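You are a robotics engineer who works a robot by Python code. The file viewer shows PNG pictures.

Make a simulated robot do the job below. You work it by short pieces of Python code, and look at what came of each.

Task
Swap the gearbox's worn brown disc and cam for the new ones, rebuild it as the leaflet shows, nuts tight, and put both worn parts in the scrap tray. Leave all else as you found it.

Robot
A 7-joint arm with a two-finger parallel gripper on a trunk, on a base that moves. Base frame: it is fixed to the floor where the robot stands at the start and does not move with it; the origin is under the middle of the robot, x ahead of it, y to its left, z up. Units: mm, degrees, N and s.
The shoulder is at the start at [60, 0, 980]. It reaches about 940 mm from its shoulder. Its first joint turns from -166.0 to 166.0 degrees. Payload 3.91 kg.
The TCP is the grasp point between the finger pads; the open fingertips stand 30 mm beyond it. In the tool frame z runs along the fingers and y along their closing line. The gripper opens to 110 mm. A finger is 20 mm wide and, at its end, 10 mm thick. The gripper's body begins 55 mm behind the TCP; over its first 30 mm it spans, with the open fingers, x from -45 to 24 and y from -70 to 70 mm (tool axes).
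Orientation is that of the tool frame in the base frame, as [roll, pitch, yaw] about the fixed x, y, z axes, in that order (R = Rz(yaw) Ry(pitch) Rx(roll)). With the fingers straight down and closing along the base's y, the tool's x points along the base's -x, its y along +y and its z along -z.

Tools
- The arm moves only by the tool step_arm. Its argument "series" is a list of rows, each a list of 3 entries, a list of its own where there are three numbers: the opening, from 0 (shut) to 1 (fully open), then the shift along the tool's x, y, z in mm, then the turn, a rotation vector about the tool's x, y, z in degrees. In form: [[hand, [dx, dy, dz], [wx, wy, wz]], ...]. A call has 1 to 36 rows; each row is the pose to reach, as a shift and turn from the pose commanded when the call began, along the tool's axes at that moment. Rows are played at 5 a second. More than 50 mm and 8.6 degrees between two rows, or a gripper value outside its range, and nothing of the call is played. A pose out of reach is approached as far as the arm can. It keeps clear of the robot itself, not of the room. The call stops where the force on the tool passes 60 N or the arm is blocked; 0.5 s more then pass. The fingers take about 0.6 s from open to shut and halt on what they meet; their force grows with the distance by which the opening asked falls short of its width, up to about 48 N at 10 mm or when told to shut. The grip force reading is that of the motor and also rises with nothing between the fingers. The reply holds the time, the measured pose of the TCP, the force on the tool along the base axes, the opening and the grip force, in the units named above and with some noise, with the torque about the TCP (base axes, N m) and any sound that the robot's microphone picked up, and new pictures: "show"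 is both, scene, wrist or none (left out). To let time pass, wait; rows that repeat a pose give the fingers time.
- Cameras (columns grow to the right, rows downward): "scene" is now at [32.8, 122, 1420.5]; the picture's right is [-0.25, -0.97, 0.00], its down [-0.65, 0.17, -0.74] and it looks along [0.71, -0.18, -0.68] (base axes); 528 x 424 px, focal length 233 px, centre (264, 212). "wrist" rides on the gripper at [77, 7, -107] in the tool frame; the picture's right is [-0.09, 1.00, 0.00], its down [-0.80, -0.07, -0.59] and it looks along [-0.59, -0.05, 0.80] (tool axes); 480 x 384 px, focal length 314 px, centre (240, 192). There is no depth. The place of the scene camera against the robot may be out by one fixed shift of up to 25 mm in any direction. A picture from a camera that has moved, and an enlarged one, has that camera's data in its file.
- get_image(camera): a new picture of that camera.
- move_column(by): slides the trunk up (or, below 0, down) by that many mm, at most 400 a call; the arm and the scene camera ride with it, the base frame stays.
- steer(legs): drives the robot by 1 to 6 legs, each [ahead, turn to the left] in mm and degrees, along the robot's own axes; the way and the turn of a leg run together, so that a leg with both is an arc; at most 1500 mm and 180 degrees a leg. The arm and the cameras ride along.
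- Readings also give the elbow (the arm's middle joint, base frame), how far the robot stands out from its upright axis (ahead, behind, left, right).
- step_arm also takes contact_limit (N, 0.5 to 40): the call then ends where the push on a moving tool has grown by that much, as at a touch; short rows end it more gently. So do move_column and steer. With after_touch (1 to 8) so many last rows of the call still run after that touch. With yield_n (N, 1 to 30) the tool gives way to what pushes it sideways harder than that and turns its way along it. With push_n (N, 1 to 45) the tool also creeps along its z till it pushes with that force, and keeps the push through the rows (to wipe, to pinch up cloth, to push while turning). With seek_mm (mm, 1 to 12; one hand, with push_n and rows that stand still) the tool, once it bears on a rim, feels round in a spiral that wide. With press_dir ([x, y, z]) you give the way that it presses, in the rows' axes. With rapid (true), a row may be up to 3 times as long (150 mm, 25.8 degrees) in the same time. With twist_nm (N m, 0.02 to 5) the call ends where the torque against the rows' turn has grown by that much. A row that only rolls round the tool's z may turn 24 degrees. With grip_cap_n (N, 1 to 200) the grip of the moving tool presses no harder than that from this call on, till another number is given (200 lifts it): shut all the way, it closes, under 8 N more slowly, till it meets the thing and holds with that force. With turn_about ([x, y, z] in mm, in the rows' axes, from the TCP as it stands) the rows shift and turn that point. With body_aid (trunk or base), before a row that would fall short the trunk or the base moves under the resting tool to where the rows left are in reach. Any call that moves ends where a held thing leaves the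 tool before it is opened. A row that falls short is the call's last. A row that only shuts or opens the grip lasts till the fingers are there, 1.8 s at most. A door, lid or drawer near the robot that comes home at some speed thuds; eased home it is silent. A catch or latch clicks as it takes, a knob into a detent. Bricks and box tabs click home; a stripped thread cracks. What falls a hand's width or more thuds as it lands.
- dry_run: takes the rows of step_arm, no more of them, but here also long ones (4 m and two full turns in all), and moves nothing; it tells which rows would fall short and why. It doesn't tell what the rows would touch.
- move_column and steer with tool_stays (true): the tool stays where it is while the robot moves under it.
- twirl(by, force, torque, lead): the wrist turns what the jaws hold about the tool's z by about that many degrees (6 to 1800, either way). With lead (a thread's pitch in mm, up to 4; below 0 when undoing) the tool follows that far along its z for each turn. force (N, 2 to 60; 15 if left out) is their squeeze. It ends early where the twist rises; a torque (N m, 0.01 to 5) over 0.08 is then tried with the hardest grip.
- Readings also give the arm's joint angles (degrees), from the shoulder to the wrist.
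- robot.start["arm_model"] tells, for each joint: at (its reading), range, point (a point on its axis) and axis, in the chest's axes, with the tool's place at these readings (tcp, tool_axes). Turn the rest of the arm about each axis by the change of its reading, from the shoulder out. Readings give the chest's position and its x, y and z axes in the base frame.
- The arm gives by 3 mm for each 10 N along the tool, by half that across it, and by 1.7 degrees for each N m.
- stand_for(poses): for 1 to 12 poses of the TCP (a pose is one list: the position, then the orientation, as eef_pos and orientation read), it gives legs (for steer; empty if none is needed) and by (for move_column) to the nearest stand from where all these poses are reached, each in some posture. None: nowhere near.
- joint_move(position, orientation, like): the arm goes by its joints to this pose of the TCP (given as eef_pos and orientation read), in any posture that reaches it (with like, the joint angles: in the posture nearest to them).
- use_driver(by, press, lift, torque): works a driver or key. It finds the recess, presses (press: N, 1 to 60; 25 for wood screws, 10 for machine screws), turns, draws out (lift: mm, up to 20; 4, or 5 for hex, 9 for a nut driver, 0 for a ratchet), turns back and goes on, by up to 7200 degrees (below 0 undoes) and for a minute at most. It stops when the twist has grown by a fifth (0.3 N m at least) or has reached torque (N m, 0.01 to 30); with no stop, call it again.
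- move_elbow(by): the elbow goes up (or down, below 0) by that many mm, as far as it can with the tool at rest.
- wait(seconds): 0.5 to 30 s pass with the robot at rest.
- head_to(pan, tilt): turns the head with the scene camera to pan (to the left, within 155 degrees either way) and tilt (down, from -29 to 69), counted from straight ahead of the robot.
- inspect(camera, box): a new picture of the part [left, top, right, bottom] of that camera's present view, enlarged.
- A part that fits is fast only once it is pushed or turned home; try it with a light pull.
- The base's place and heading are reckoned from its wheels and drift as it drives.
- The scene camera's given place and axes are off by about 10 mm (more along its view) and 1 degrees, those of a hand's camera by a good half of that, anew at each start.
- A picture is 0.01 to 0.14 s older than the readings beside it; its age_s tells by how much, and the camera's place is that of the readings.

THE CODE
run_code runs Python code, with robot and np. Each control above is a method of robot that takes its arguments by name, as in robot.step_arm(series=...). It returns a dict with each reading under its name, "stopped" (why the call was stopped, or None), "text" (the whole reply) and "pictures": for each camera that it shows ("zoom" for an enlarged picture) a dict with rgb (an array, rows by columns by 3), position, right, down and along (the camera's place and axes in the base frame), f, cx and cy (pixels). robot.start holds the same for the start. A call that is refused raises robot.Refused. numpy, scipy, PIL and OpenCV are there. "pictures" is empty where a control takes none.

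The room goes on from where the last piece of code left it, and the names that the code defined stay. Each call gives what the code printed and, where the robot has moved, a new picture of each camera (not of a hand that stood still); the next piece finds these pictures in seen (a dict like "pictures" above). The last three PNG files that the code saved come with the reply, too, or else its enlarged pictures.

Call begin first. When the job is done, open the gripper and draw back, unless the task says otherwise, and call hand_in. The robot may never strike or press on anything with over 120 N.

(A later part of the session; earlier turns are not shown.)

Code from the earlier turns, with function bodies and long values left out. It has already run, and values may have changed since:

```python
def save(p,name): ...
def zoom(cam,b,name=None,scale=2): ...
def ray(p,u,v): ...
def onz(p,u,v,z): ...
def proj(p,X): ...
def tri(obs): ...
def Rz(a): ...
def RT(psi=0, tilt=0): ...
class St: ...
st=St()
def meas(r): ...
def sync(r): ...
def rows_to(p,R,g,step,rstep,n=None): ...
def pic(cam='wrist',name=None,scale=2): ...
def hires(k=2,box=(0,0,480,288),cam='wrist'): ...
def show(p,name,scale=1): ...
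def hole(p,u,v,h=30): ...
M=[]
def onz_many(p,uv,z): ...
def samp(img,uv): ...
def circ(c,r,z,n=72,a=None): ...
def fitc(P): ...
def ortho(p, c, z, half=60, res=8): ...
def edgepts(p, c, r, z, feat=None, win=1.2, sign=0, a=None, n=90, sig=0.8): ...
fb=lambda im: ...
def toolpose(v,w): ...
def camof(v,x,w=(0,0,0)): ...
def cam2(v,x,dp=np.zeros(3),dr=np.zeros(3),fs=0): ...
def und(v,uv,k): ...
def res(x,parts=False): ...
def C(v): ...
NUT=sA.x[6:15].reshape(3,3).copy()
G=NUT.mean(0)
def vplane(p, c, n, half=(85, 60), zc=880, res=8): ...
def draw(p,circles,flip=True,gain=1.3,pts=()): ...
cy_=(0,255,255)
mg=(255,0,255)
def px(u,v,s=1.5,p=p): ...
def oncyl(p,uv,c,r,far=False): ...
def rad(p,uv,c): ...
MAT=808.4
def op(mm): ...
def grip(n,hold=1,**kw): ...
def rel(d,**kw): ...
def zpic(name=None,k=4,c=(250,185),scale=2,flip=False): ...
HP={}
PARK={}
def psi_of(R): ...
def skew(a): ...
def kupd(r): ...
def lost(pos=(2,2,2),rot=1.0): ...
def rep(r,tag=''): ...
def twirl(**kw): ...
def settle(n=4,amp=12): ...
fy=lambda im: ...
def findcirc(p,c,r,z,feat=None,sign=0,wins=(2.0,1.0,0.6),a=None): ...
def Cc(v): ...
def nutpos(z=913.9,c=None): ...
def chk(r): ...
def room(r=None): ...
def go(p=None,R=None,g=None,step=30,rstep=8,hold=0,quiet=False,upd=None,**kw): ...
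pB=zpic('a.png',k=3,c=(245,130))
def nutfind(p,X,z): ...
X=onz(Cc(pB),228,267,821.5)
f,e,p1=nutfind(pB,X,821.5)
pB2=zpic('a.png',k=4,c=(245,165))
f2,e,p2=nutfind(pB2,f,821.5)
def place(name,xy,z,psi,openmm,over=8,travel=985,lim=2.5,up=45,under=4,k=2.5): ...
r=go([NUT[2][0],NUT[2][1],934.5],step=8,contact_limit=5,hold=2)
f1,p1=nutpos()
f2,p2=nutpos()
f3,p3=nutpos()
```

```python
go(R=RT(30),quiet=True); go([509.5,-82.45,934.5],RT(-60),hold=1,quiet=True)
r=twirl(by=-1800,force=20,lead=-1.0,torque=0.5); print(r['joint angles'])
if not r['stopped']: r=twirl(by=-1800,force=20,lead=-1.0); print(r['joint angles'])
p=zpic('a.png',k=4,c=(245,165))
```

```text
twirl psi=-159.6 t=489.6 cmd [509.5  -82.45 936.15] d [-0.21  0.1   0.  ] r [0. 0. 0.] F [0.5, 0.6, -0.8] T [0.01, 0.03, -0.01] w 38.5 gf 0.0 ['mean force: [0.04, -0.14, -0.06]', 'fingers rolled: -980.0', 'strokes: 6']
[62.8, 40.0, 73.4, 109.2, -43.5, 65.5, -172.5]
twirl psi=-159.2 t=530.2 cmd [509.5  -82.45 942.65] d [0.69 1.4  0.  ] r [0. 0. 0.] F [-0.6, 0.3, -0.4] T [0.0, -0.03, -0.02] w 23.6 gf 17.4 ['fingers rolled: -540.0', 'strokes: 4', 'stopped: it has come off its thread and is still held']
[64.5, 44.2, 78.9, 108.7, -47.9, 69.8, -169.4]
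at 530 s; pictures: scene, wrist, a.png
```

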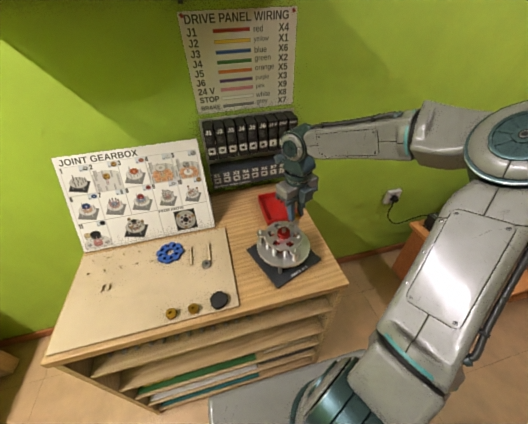

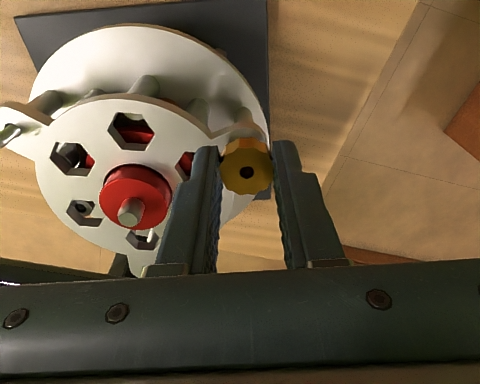

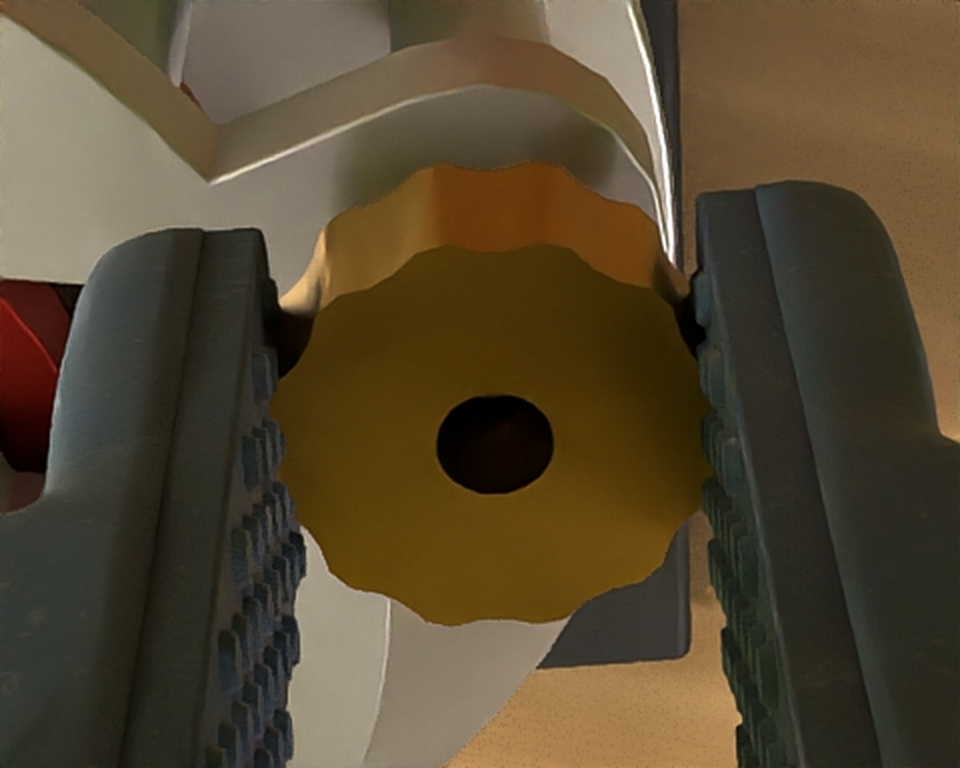

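```python
r=rel([0,0,16],step=2,contact_limit=6,hold=1,grip_cap_n=20)
assert not r['stopped']
HP['nutC']=zpic(k=4,c=(245,165))
rel([0,0,30],hold=1)
go(R=RT(110),hold=1); r=go(R=RT(10),hold=1); print(r['joint angles'],r['elbow'])
def upright():
    r=robot.move_elbow(by=150); st.last=r; lost((.4,.4,.4),.1); print('elbow',r['elbow'],r['joint angles'],meas(r)[0]-st.p)
upright()
place('nutC',(360,350),MAT+33.5,0,40)
print(st.last['joint angles'])
```

```text
t=532.1 cmd [509.5  -82.45 958.65] d [ 0.39 -0.3   2.  ] r [-0.15 -0.16 -0.  ] F [0.2, 0.3, -0.5] T [-0.01, -0.02, 0.0] w 23.6 gf 17.3 []
 t=532.9 cmd [509.5  -82.45 988.65] d [0.29 2.   0.7 ] r [-0.15 -0.16 -0.  ] F [-0.2, -0.4, -0.1] T [0.03, 0.04, -0.02] w 23.6 gf 17.6 []
 t=535.7 cmd [509.66 -81.12 989.16] d [ 1.13 -1.73 -0.41] r [0.09 0.03 0.1 ] F [0.6, -0.5, 0.3] T [0.0, -0.02, 0.0] w 23.6 gf 17.0 []
 t=538.7 cmd [509.66 -81.12 989.16] d [ 0.83 -2.03 -0.51] r [-0.02  0.1   0.1 ] F [-1.1, 0.1, -0.2] T [0.02, -0.01, -0.01] w 23.6 gf 17.2 []
[47.8, 20.4, 46.5, 104.9, -16.7, 61.9, -5.3] [184.6, -100.4, 1328.3]
elbow [187.3, -71.1, 1332.8] [37.6, 17.7, 33.2, 105.0, -11.0, 60.8, -10.6] [ 1.24 -1.18 -0.66]
 t=548.3 cmd [359.96 349.99 842.95] d [0.44 0.86 0.01] r [-0.    0.07  0.08] F [-0.4, -1.1, -0.1] T [0.04, -0.02, -0.01] w 23.6 gf 17.2 ['stopped in row 8: TOUCH']
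[-17.5, 29.1, 40.0, 111.4, -24.5, 48.1, 71.0]
at 550 s; pictures: scene, wrist, 293_zoom.png, 304_zoom.png
```

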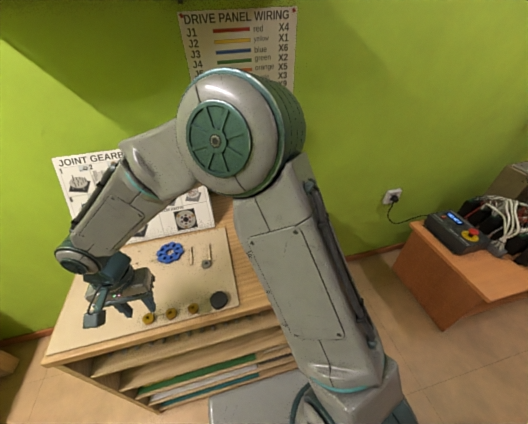

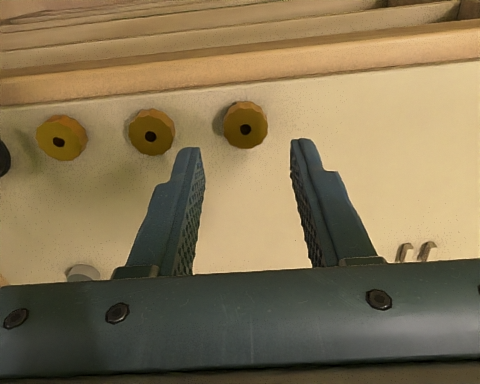

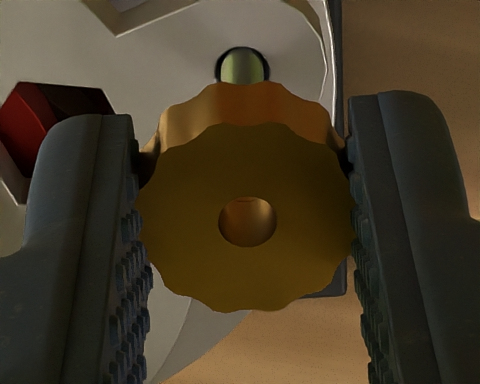

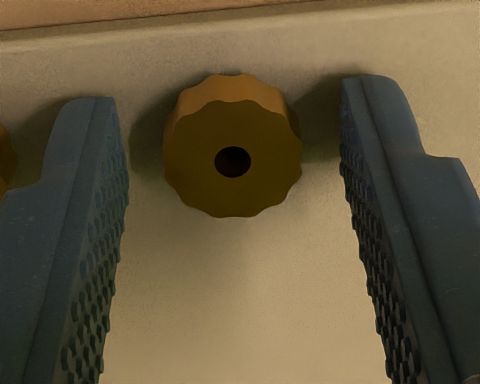

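```python
go([380,300,985],quiet=True,hold=1); upright()
go([440,100,985],quiet=True,hold=1)
go([G[0],G[1],985],RT(10.4),g=1,quiet=True,hold=1)
go([G[0],G[1],960],quiet=True,hold=1)
go([G[0],G[1],940],step=10,quiet=True,hold=2); rep(st.last)
Cv=hires(3,(0,0,480,256)); p=Cc(Cv)
for z in (899.5,900.5):
    a=np.r_[np.arange(-150,-100,2),np.arange(125,170,2)]
    print(z,findcirc(p,G,53.4,z,a=a))
show(draw(p,[(G,53.4,900,mg),(G,18.5,900,mg)]+[(n,2,913.5,cy_) for n in NUT],flip=False,gain=1),'a.png')
```

```text
elbow [172.0, 60.0, 1341.7] [-18.8, 14.7, 28.3, 108.8, -8.1, 58.7, 50.4] [1.39 0.26 0.09]
 t=557.8 cmd [466.57 -32.19 940.08] d [-0.47 -0.36  0.28] r [ 0.03 -0.16 -0.08] F [0.2, -0.5, 0.3] T [0.04, -0.02, 0.0] w 109.5 gf 0.0 ['mean force: [-0.04, -0.07, -0.21]']
899.5 (array([466.25, -31.87,  52.79]), 0.07137411604541555)
900.5 (array([463.65, -32.39,  52.89]), 0.24930714173928337)
at 558 s; pictures: scene, wrist, a.png
```

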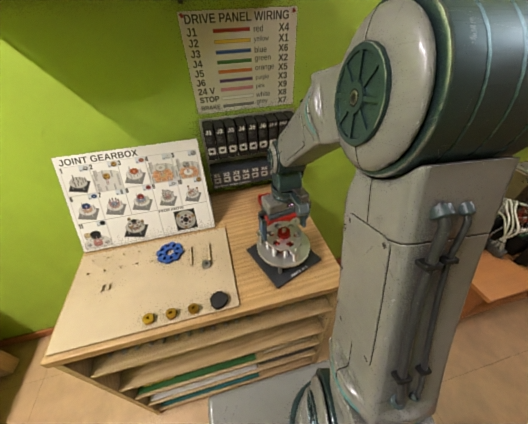

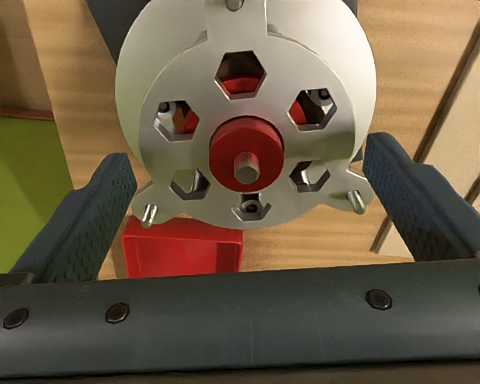

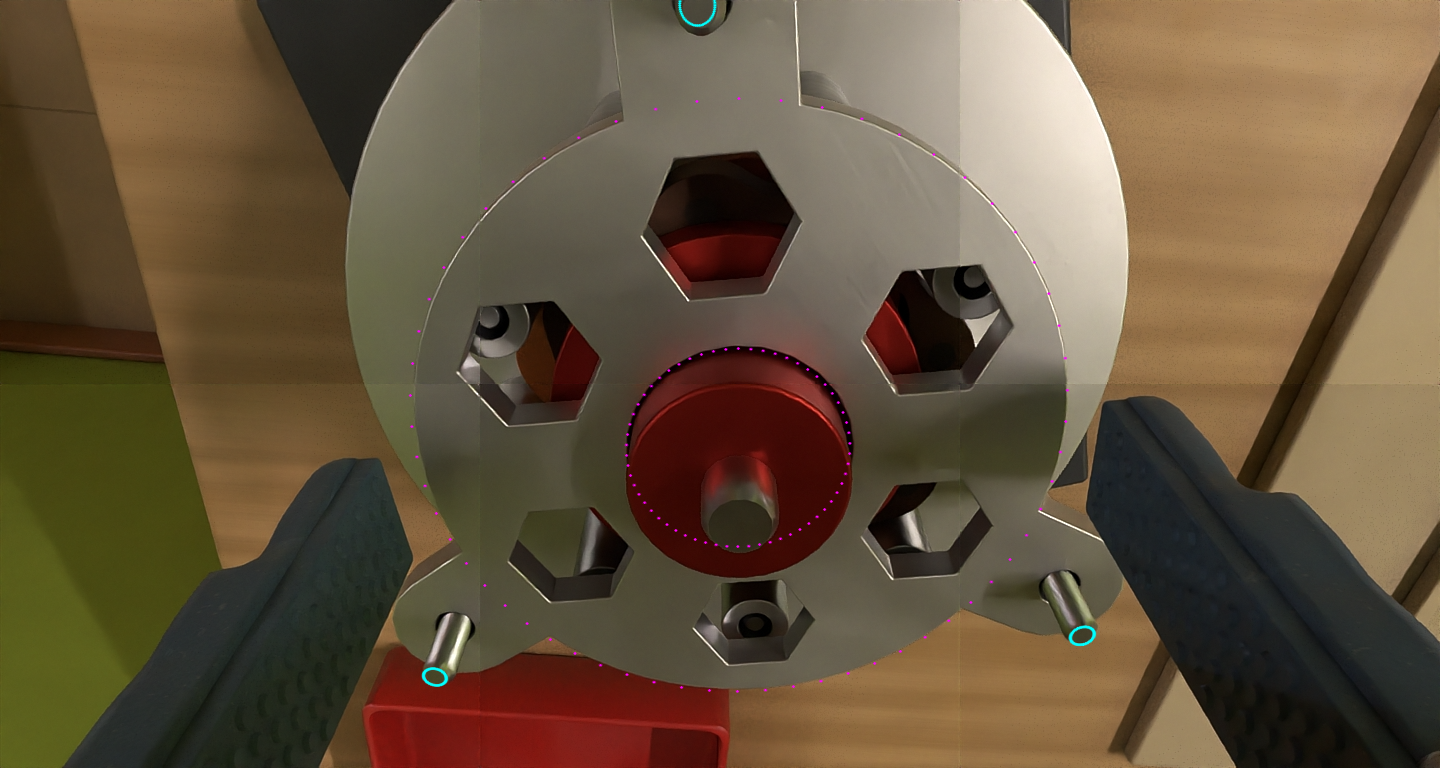

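```python
r=go([G[0]-0.1,G[1]+0.2,922.8],step=3,contact_limit=3,hold=2)
assert not r['stopped']
HP['cover_pre']=hires(3,(0,0,480,256))
grip(30,hold=2)
HP['cover0']=hires(3,(0,0,480,256)); COVER0=st.p.copy()
r=rel([0,0,38],step=2,contact_limit=8,hold=2)
HP['cover']=hires(3,(0,0,480,256)); show(HP['cover'],'a.png')
```

```text
t=559.6 cmd [466.6  -31.91 922.8 ] d [-0.21 -0.04 -1.05] r [-0.02  0.1  -0.1 ] F [0.0, 0.2, -0.2] T [0.0, -0.02, -0.01] w 109.5 gf 0.1 ['mean force: [0.3, -0.22, -0.03]']
grip t=560.6 cmd [466.6  -31.91 922.8 ] d [-0.31  0.16 -1.05] r [-0.02  0.1  -0.1 ] F [-0.2, 0.5, 1.1] T [0.04, -0.01, -0.02] w 106.9 gf 27.1 ['mean force: [-0.15, 0.12, 0.6]']
 t=565.0 cmd [466.6  -31.91 960.8 ] d [ 0.49  0.86 -0.55] r [-0.04  0.2  -0.1 ] F [0.2, 0.3, -1.6] T [-0.01, -0.01, 0.04] w 106.9 gf 27.1 ['mean force: [-0.08, -0.21, -1.15]']
at 565 s; pictures: scene, wrist, a.png
```

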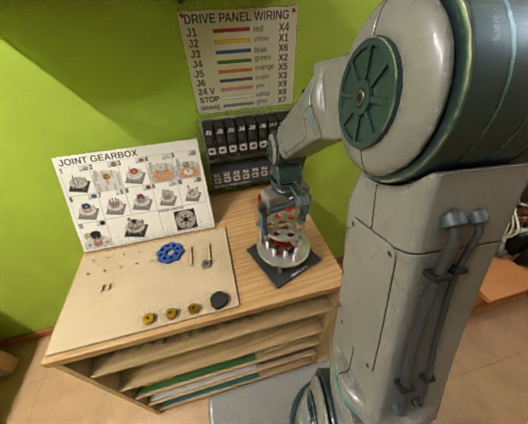

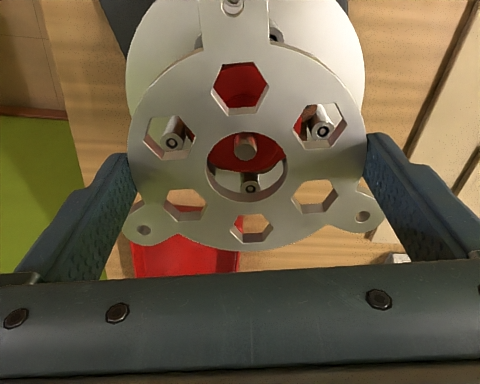

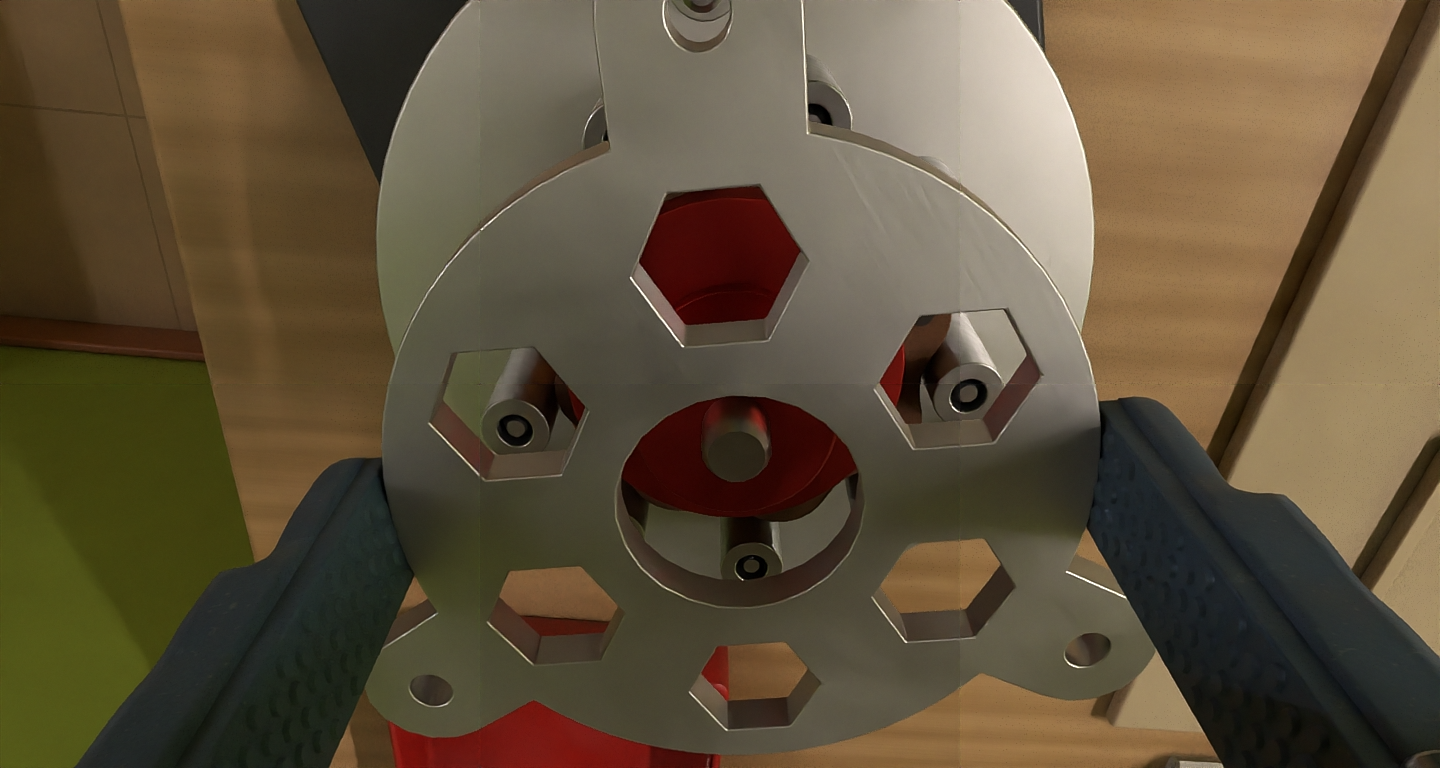

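```python
p=C(M[2])
print('short rails',onz_many(p,[(902,393),(905,468),(972,388),(974,463)],813))
print('pegs',onz_many(p,[(523,684),(682,672),(843,662),(1006,650)],816))
print('mat edge',onz_many(p,[(1340,10),(1303,480)],808.4))
p=C(M[0]); print('long rails',onz_many(p,[(585,405),(622,612),(797,388),(806,600)],813)); print('mat',onz_many(p,[(228,5),(478,744),(1180,702)],808.4))
print(PARK)
```

```text
short rails [[477.76 470.82 813.  ]
 [497.13 471.02 813.  ]
 [477.92 488.51 813.  ]
 [497.2  488.84 813.  ]]
pegs [[549.1  363.16 816.  ]
 [548.66 407.82 816.  ]
 [548.85 452.17 816.  ]
 [548.49 496.29 816.  ]]
mat edge [[398.89 574.59 808.4 ]
 [509.24 575.51 808.4 ]]
long rails [[500.06 189.41 813.  ]
 [568.98 189.17 813.  ]
 [499.86 244.76 813.  ]
 [569.03 245.04 813.  ]]
mat [[405.43 129.22 808.4 ]
 [626.   130.22 808.4 ]
 [625.86 368.47 808.4 ]]
{'pulley': (array([365. , 175. , 838.9]), 0), 'nutA': (array([360. , 240. , 841.1]), 0), 'nutB': (array([359.95, 295.02, 842.54]), 0), 'nutC': (array([359.96, 349.99, 842.95]), 0)}
at 565 s; pictures: none, as the robot has not moved
```

```python
place('cover',(412,478),MAT+30.8,0,110,k=1.5,up=40)
show(HP['cover_parked'],'a.png',2)
```

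```text
t=574.5 cmd [412.   478.   838.75] d [0.59 1.55 0.  ] r [-0.   0.  -0.3] F [0.2, 0.6, -1.3] T [-0.01, 0.0, 0.0] w 106.9 gf 27.7 ['stopped in row 7: TOUCH']
at 576 s; pictures: scene, wrist, a.png
```

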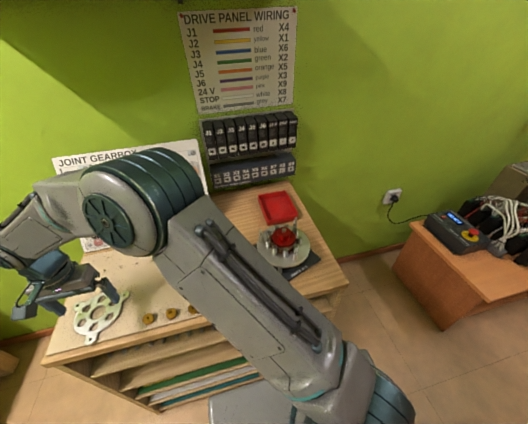

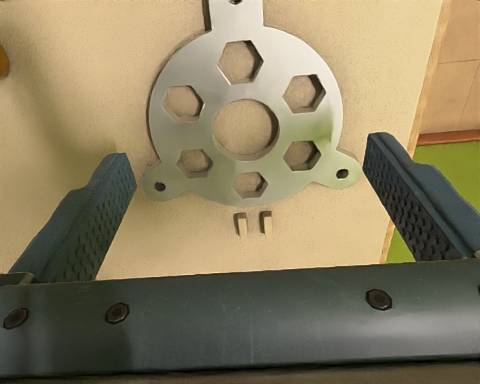

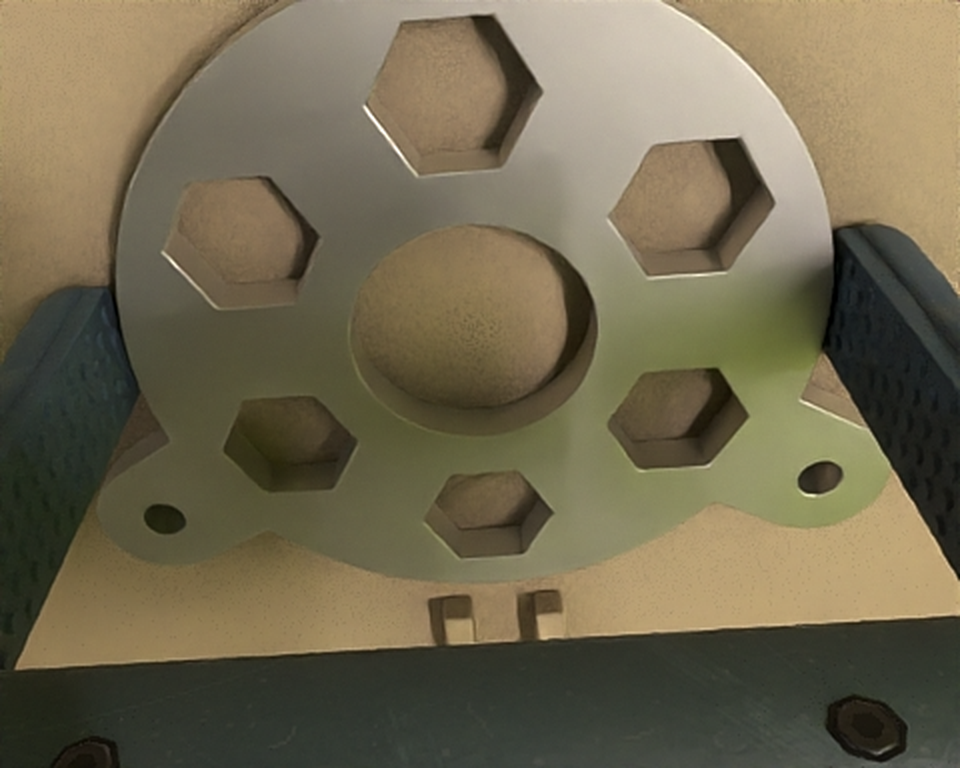

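```python
go([412,440,985],quiet=True,hold=1); go([440,150,985],quiet=True,hold=1); upright()
go([G[0],G[1],985],quiet=True,hold=1)
go([G[0]+10,G[1],965],RT(0,25),quiet=True,hold=2); T1=hires(3,(80,0,400,256))
go([G[0],G[1]+10,965],RT(90,25),quiet=True,hold=2); T2=hires(3,(80,0,400,256))
go([G[0],G[1],985],RT(0,0),quiet=True,hold=1)
go([G[0],G[1]+60,985],RT(-90,0),quiet=True,hold=1)
go([467,95,940],RT(-90,-30),hold=3,quiet=True); T3=hires(4,(135,80,375,272))
show(ortho(C(T1),G,891,80,6),'a.png'); show(ortho(C(T2),G,891,80,6),'b.png'); show(draw(C(T3),[]),'c.png',1.5)
```

```text
elbow [154.9, 20.7, 1352.3] [-7.8, 9.2, 15.1, 114.4, -2.9, 56.9, 24.5] [1.17 0.94 1.39]
at 594 s; pictures: scene, wrist, a.png, b.png, c.png
```

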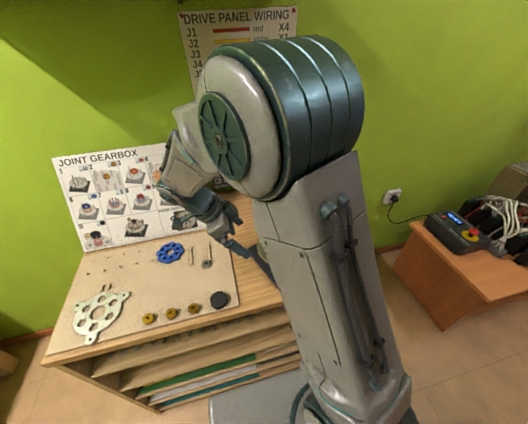

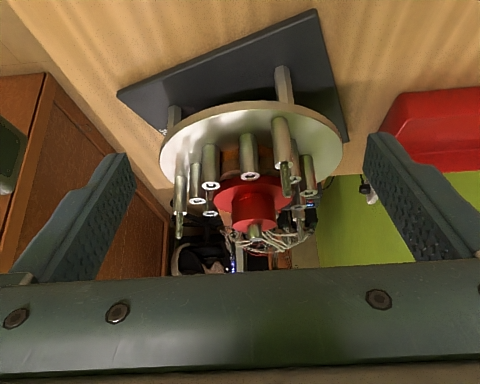

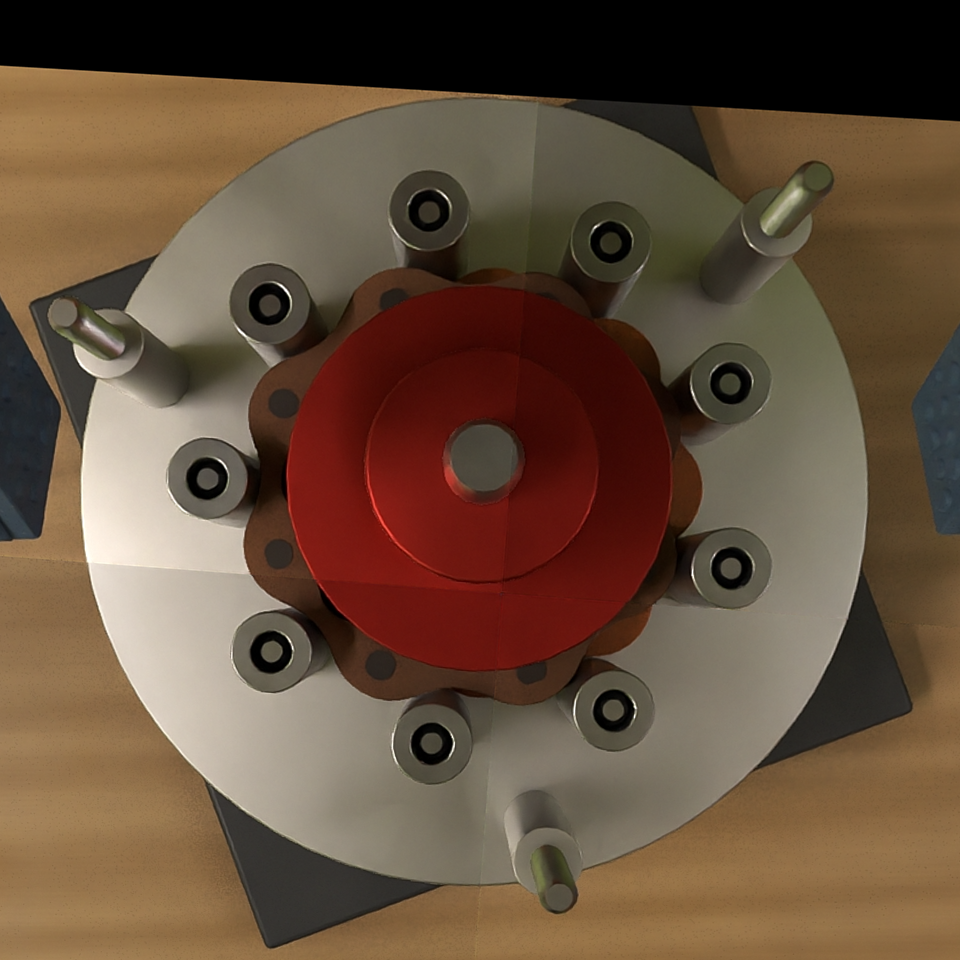

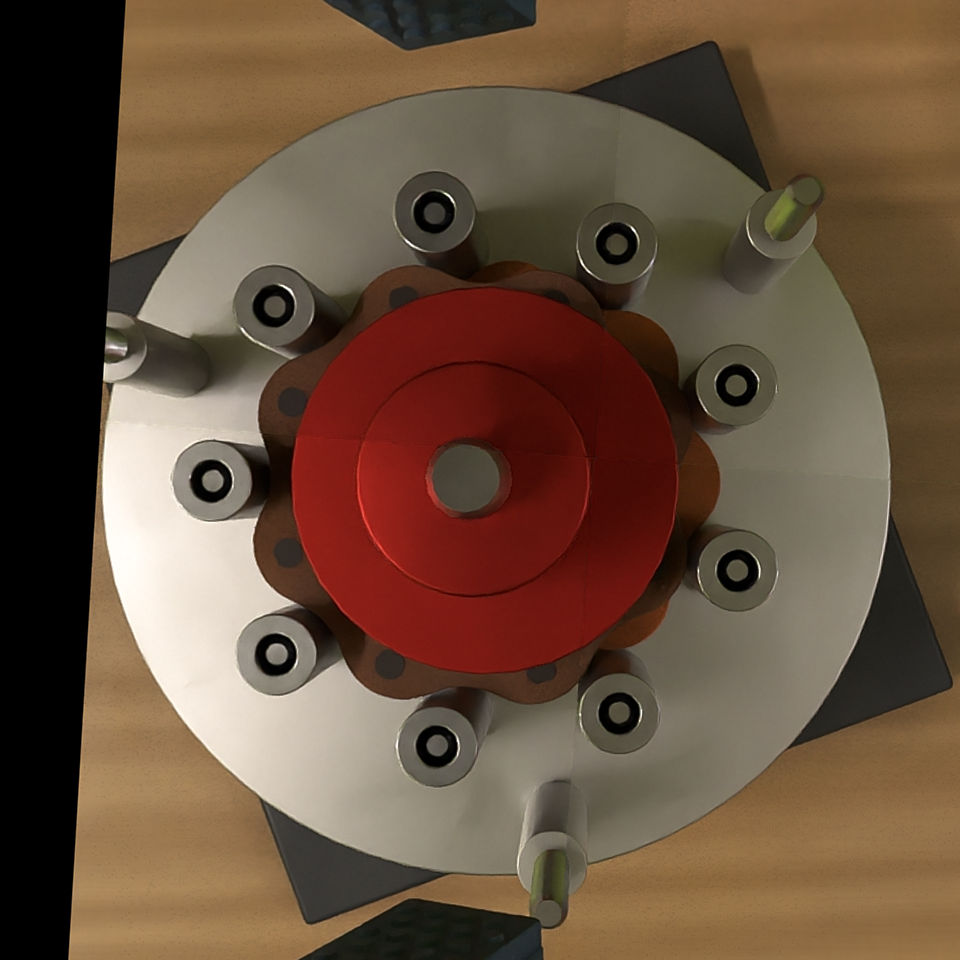

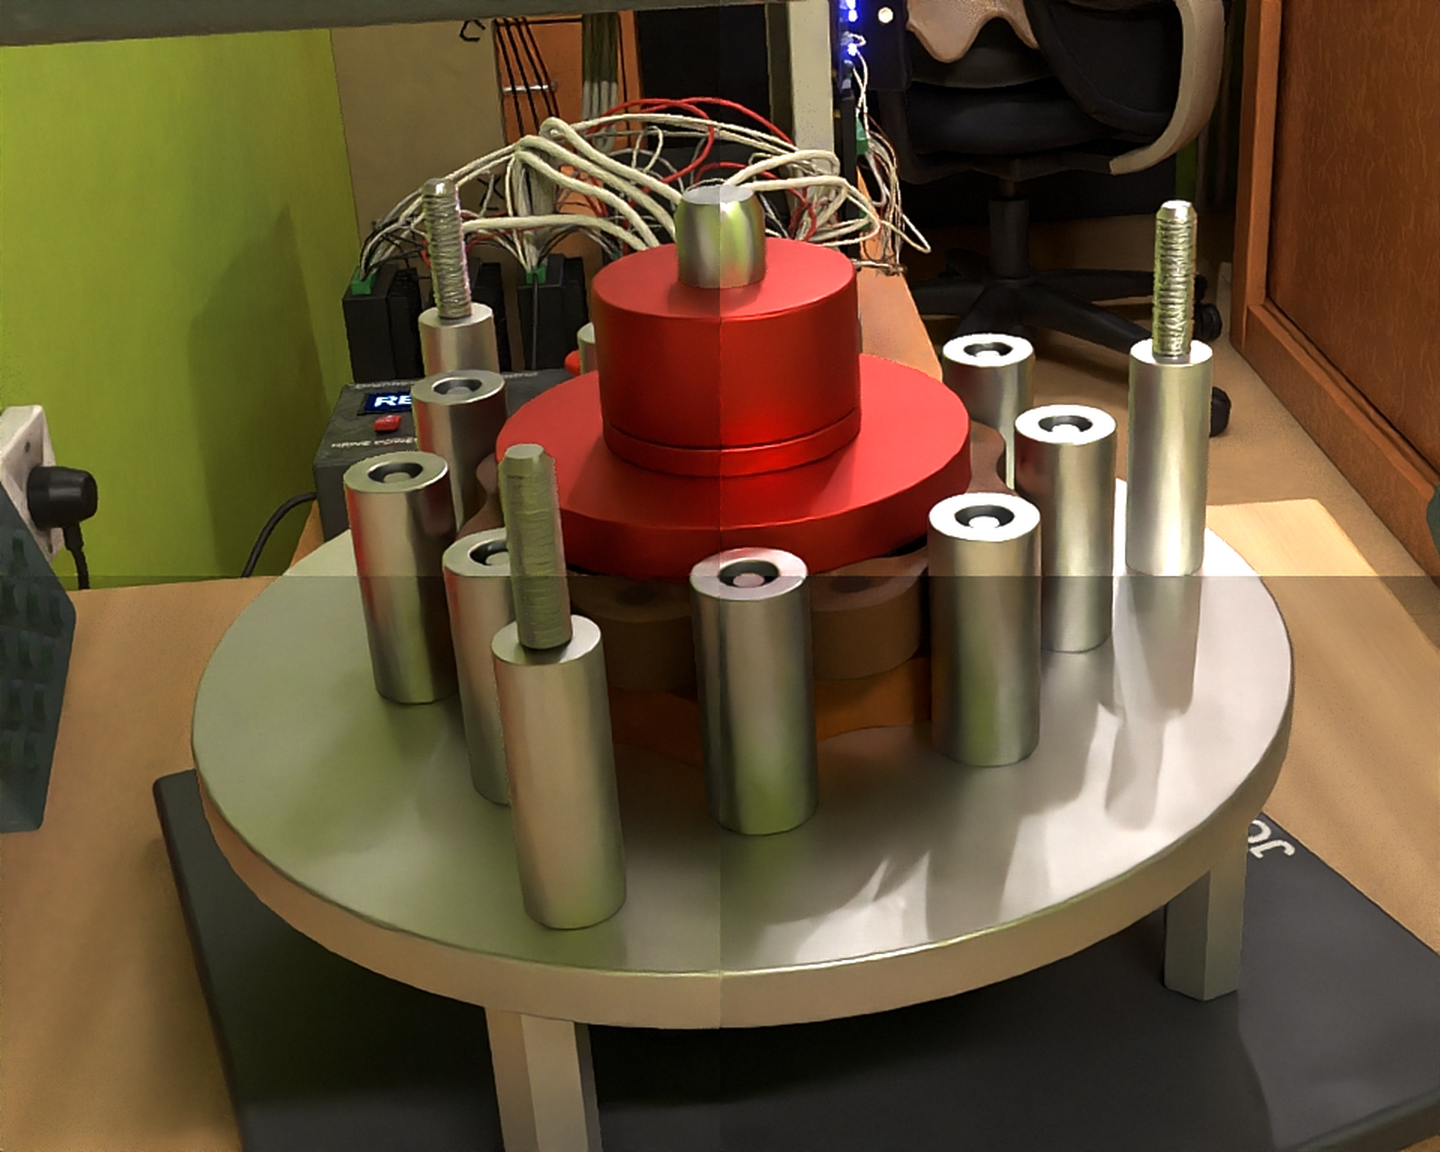

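```python
ANG=10.35+40*np.arange(9)
PIN=np.array([[G[0]+45.4*np.cos(np.radians(a)),G[1]+45.4*np.sin(np.radians(a))] for a in ANG])
p=C(T3)
def px(u,v,s=1.5,p=T3): 
    H,Wd=p['rgb'].shape[:2]; return Wd-u/s,H-v/s
print('roller top',oncyl(p,px(750,600),PIN[2],6.6),'bot',oncyl(p,px(764,835),PIN[2],6.6))
print('roller top',oncyl(p,px(985,541),PIN[3],6.6),'bot',oncyl(p,px(986,766),PIN[3],6.6))
print('post top',oncyl(p,px(548,666),NUT[1],5.6),'bot',oncyl(p,px(576,929),NUT[1],5.6))
print('flange',rad(p,px(497,440),G),rad(p,px(971,425),G),oncyl(p,px(740,527),G,32),oncyl(p,px(680,576),G,32))
print('hub',oncyl(p,px(730,319),G,17.7),oncyl(p,px(730,475),G,17.7),'stub',oncyl(p,px(720,203),G,5))
gr=lambda im: im.mean(2)
out=[]
for T in (T1,T2):
    o=[]
    for k in range(9):
        f,e=findcirc(C(T),PIN[k],3.5,890,gr,1,(1.2,0.8,0.5)); o.append(np.r_[f,e])
    o=np.array(o); print(o); print(fitc(o),np.degrees(np.arctan2(o[:,1]-o[:,1].mean(),o[:,0]-o[:,0].mean()))%40); out.append(o)
```

```text
roller top [467.55  19.8  888.64] bot [467.58  19.79 856.85]
roller top [438.98   8.88 888.59] bot [438.97   8.88 857.08]
post top [489.34  35.08 890.55] bot [489.5   35.06 856.79]
flange (32.98, 890.6) (-31.97, 888.51) [467.87  -0.13 888.4 ] [475.69  -1.4  881.64]
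hub [467.29 -14.42 910.41] [468.53 -14.5  889.13] stub [467.45 -27.16 921.79]
[[511.85 -23.57   3.44   0.02]
 [496.22   3.2    3.45   0.02]
 [467.01  13.64   3.49   0.02]
 [437.93   2.91   3.52   0.02]
 [422.6  -24.03   3.48   0.02]
 [428.12 -54.54   3.48   0.05]
 [451.95 -74.34   3.48   0.06]
 [482.96 -74.18   3.45   0.02]
 [506.58 -54.1    3.43   0.03]]
[467.25 -31.66  45.32] [10.29 10.28 10.3  10.29 10.3  10.3  10.28 10.29 10.3 ]
[[511.52 -24.33   3.47   0.06]
 [495.81   2.54   3.5    0.02]
 [466.52  13.04   3.55   0.03]
 [437.42   2.23   3.54   0.02]
 [422.05 -24.77   3.49   0.02]
 [427.59 -55.36   3.48   0.02]
 [451.46 -75.2    3.49   0.02]
 [482.56 -75.05   3.48   0.02]
 [506.27 -54.94   3.47   0.02]]
[466.81 -32.42  45.44] [10.26 10.31 10.35 10.29 10.3  10.32 10.27 10.29 10.31]
at 594 s; pictures: none, as the robot has not moved
```

```python
G=np.array([467.0,-32.05,0]); ANG=10.3+40*np.arange(9)
PIN=np.array([[G[0]+45.38*np.cos(np.radians(a)),G[1]+45.38*np.sin(np.radians(a))] for a in ANG])
go([467,90,990],RT(-90,0),quiet=True,hold=1)
go([G[0],G[1],985],RT(0),g=op(50),quiet=True,hold=1)
go([G[0],G[1],965],quiet=True,hold=1)
r=go([G[0],G[1],925],step=6,contact_limit=3,hold=2); assert not r['stopped']
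def pinfit(p,ks,z=889.5,r=3.48):
    o=[]
    for k in ks:
        f,e=findcirc(Cc(p),PIN[k],r,z,gr,1,(1.5,0.8,0.5)); o.append(np.r_[f[:2]-PIN[k],f[2],e])
    o=np.array(o); return o
HP['car_pre']=hires(3,(80,0,400,256)); print(pinfit(HP['car_pre'],[3,4,5,6]))
fr=lambda im: im[...,0]-im[...,1]
print('hub',findcirc(Cc(HP['car_pre']),G,17.7,911.7,a=np.arange(-80,80,3)))
show(draw(Cc(HP['car_pre']),[(G,17.7,911.7,cy_)]+[(q,3.48,889.5,mg) for q in PIN],flip=False),'a.png')
```

```text
t=600.9 cmd [467.   -32.05 925.  ] d [-0.61  0.1   0.35] r [ 0.1 -0.  -0.1] F [0.5, 0.5, -0.4] T [0.02, -0.01, 0.0] w 50.1 gf 0.0 ['mean force: [0.23, 0.38, -0.3]']
[[-0.21 -0.31  3.5   0.02]
 [-0.14 -0.36  3.5   0.02]
 [-0.06 -0.39  3.52  0.02]
 [ 0.05 -0.39  3.52  0.03]]
hub (array([466.46, -32.66,  17.17]), 0.043917899483242095)
at 601 s; pictures: scene, wrist, a.png
```

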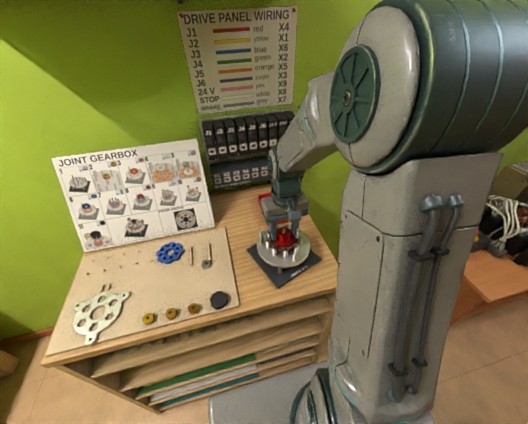

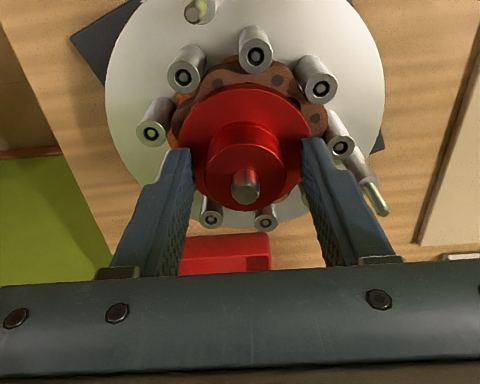

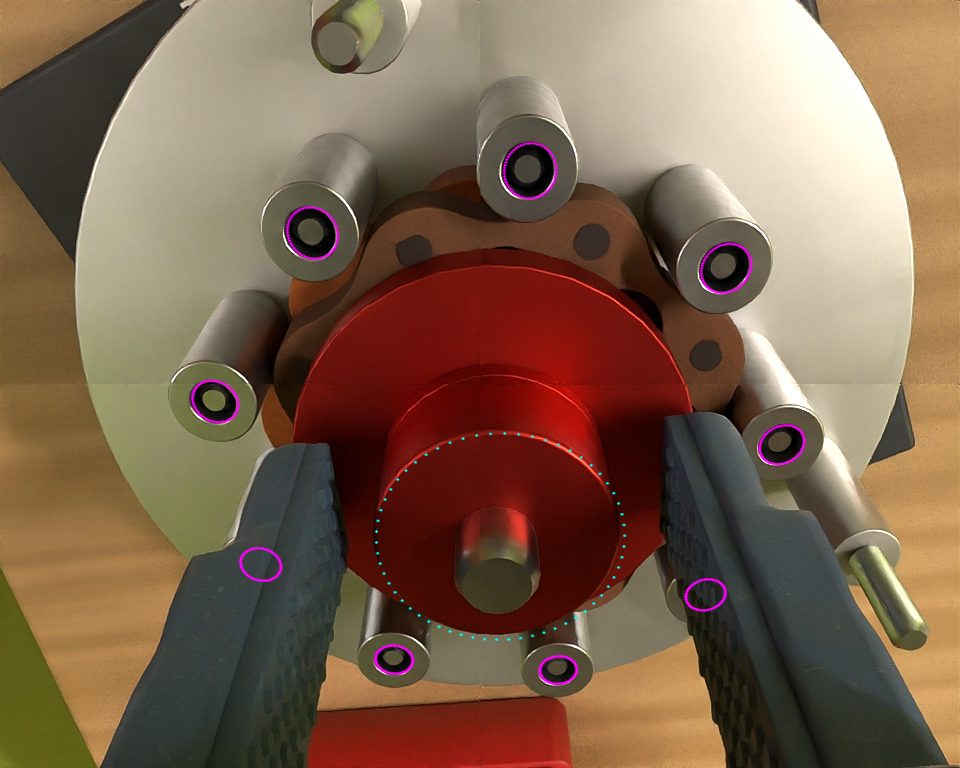

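```python
rel([-0.2,-0.4,0],quiet=True)
grip(30,hold=2)
HP['car0']=hires(3,(80,0,400,256)); CAR0=st.p.copy(); print(pinfit(HP['car0'],[3,4,5,6]))
r=rel([0,0,12],step=1.5,contact_limit=8,hold=2); assert not r['stopped']
r=rel([0,0,33],step=2,contact_limit=8,hold=2)
HP['car']=hires(3,(80,0,400,256)); show(HP['car'],'a.png')
zoom('scene',[245,190,320,265],'b.png')
```

```text
grip t=602.8 cmd [466.8  -32.45 925.  ] d [ 0.79 -0.2  -0.05] r [ 0.1 -0.  -0.2] F [0.2, 0.6, 0.1] T [0.03, 0.01, 0.01] w 35.0 gf 27.0 ['mean force: [-0.16, 0.26, 0.38]']
[[-0.43 -0.11  3.51  0.03]
 [-0.31 -0.15  3.49  0.02]
 [-0.22 -0.15  3.5   0.02]
 [-0.13 -0.11  3.5   0.02]]
 t=605.0 cmd [466.8  -32.45 937.  ] d [ 0.39  0.6  -0.45] r [-0.   0.  -0.2] F [0.2, 0.7, -1.3] T [0.02, 0.02, 0.01] w 35.0 gf 26.8 ['mean force: [0.16, 0.38, -1.18]']
 t=609.0 cmd [466.8  -32.45 970.  ] d [1.29 0.8  0.05] r [-0.   0.  -0.2] F [-1.2, -0.9, -1.9] T [0.02, -0.02, -0.02] w 35.0 gf 27.4 ['mean force: [0.15, -0.09, -1.26]']
at 609 s; pictures: scene, wrist, a.png, b.png
```

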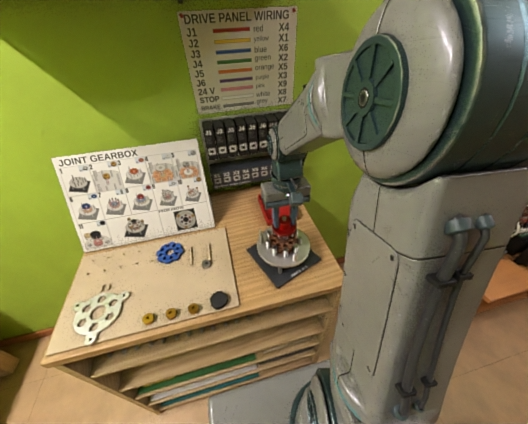

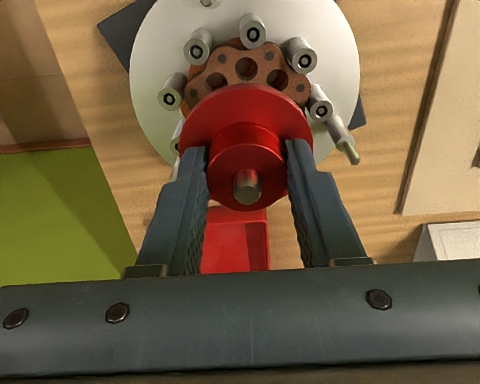

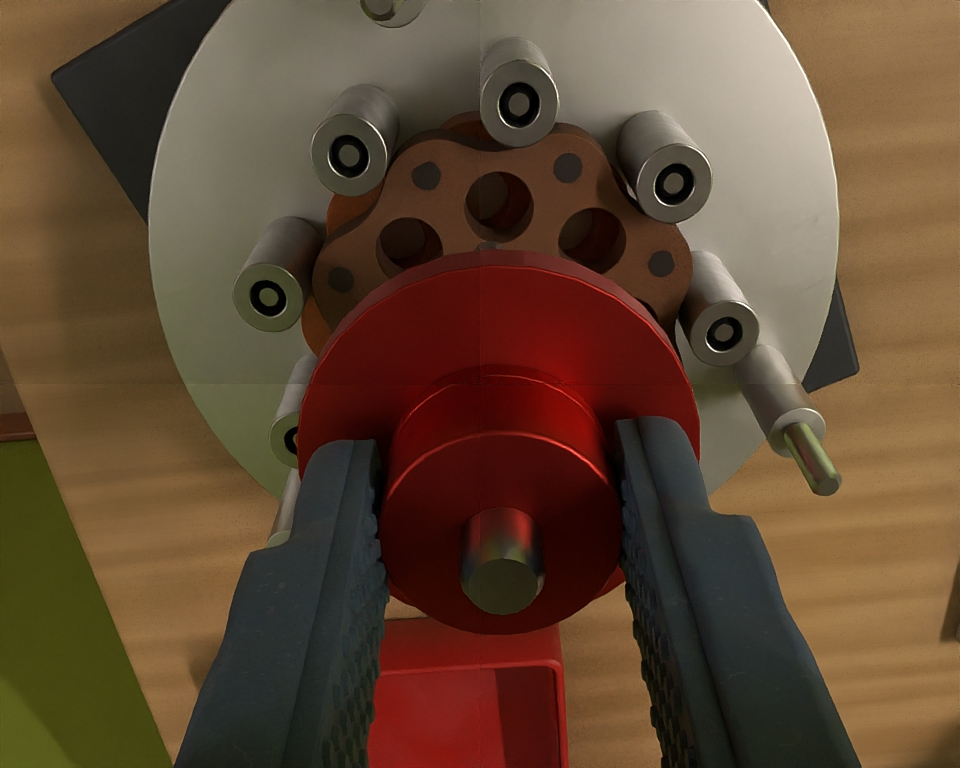

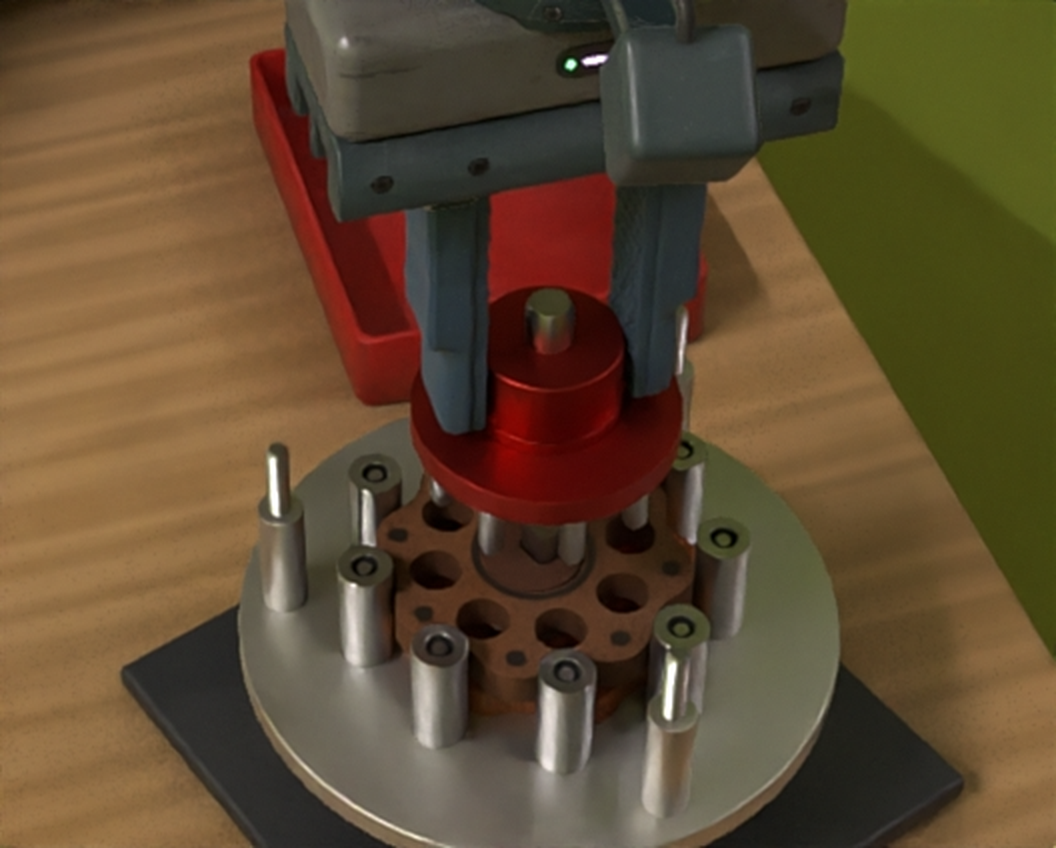

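```python
place('carrier',(448,350),MAT+65,0,50,travel=1005,over=10,under=6,up=45)
show(HP['carrier_parked'],'a.png',2)
go([448,350,985],quiet=True,hold=1); go([450,150,985],quiet=True,hold=1)
go([G[0],G[1],975],g=1,quiet=True,hold=1)
go([G[0]+18,G[1],950],RT(0,30),quiet=True,hold=2); T4=hires(3,(80,0,400,256))
show(ortho(C(T4),G,880,56,9),'b.png')
```

```text
t=617.8 cmd [448.   350.01 871.55] d [ 0.29  0.34 -0.  ] r [ 0.  -0.  -0.2] F [-0.2, 0.6, -2.0] T [-0.03, -0.04, 0.02] w 35.0 gf 27.1 ['stopped in row 10: TOUCH']
at 626 s; pictures: scene, wrist, a.png, b.png
```

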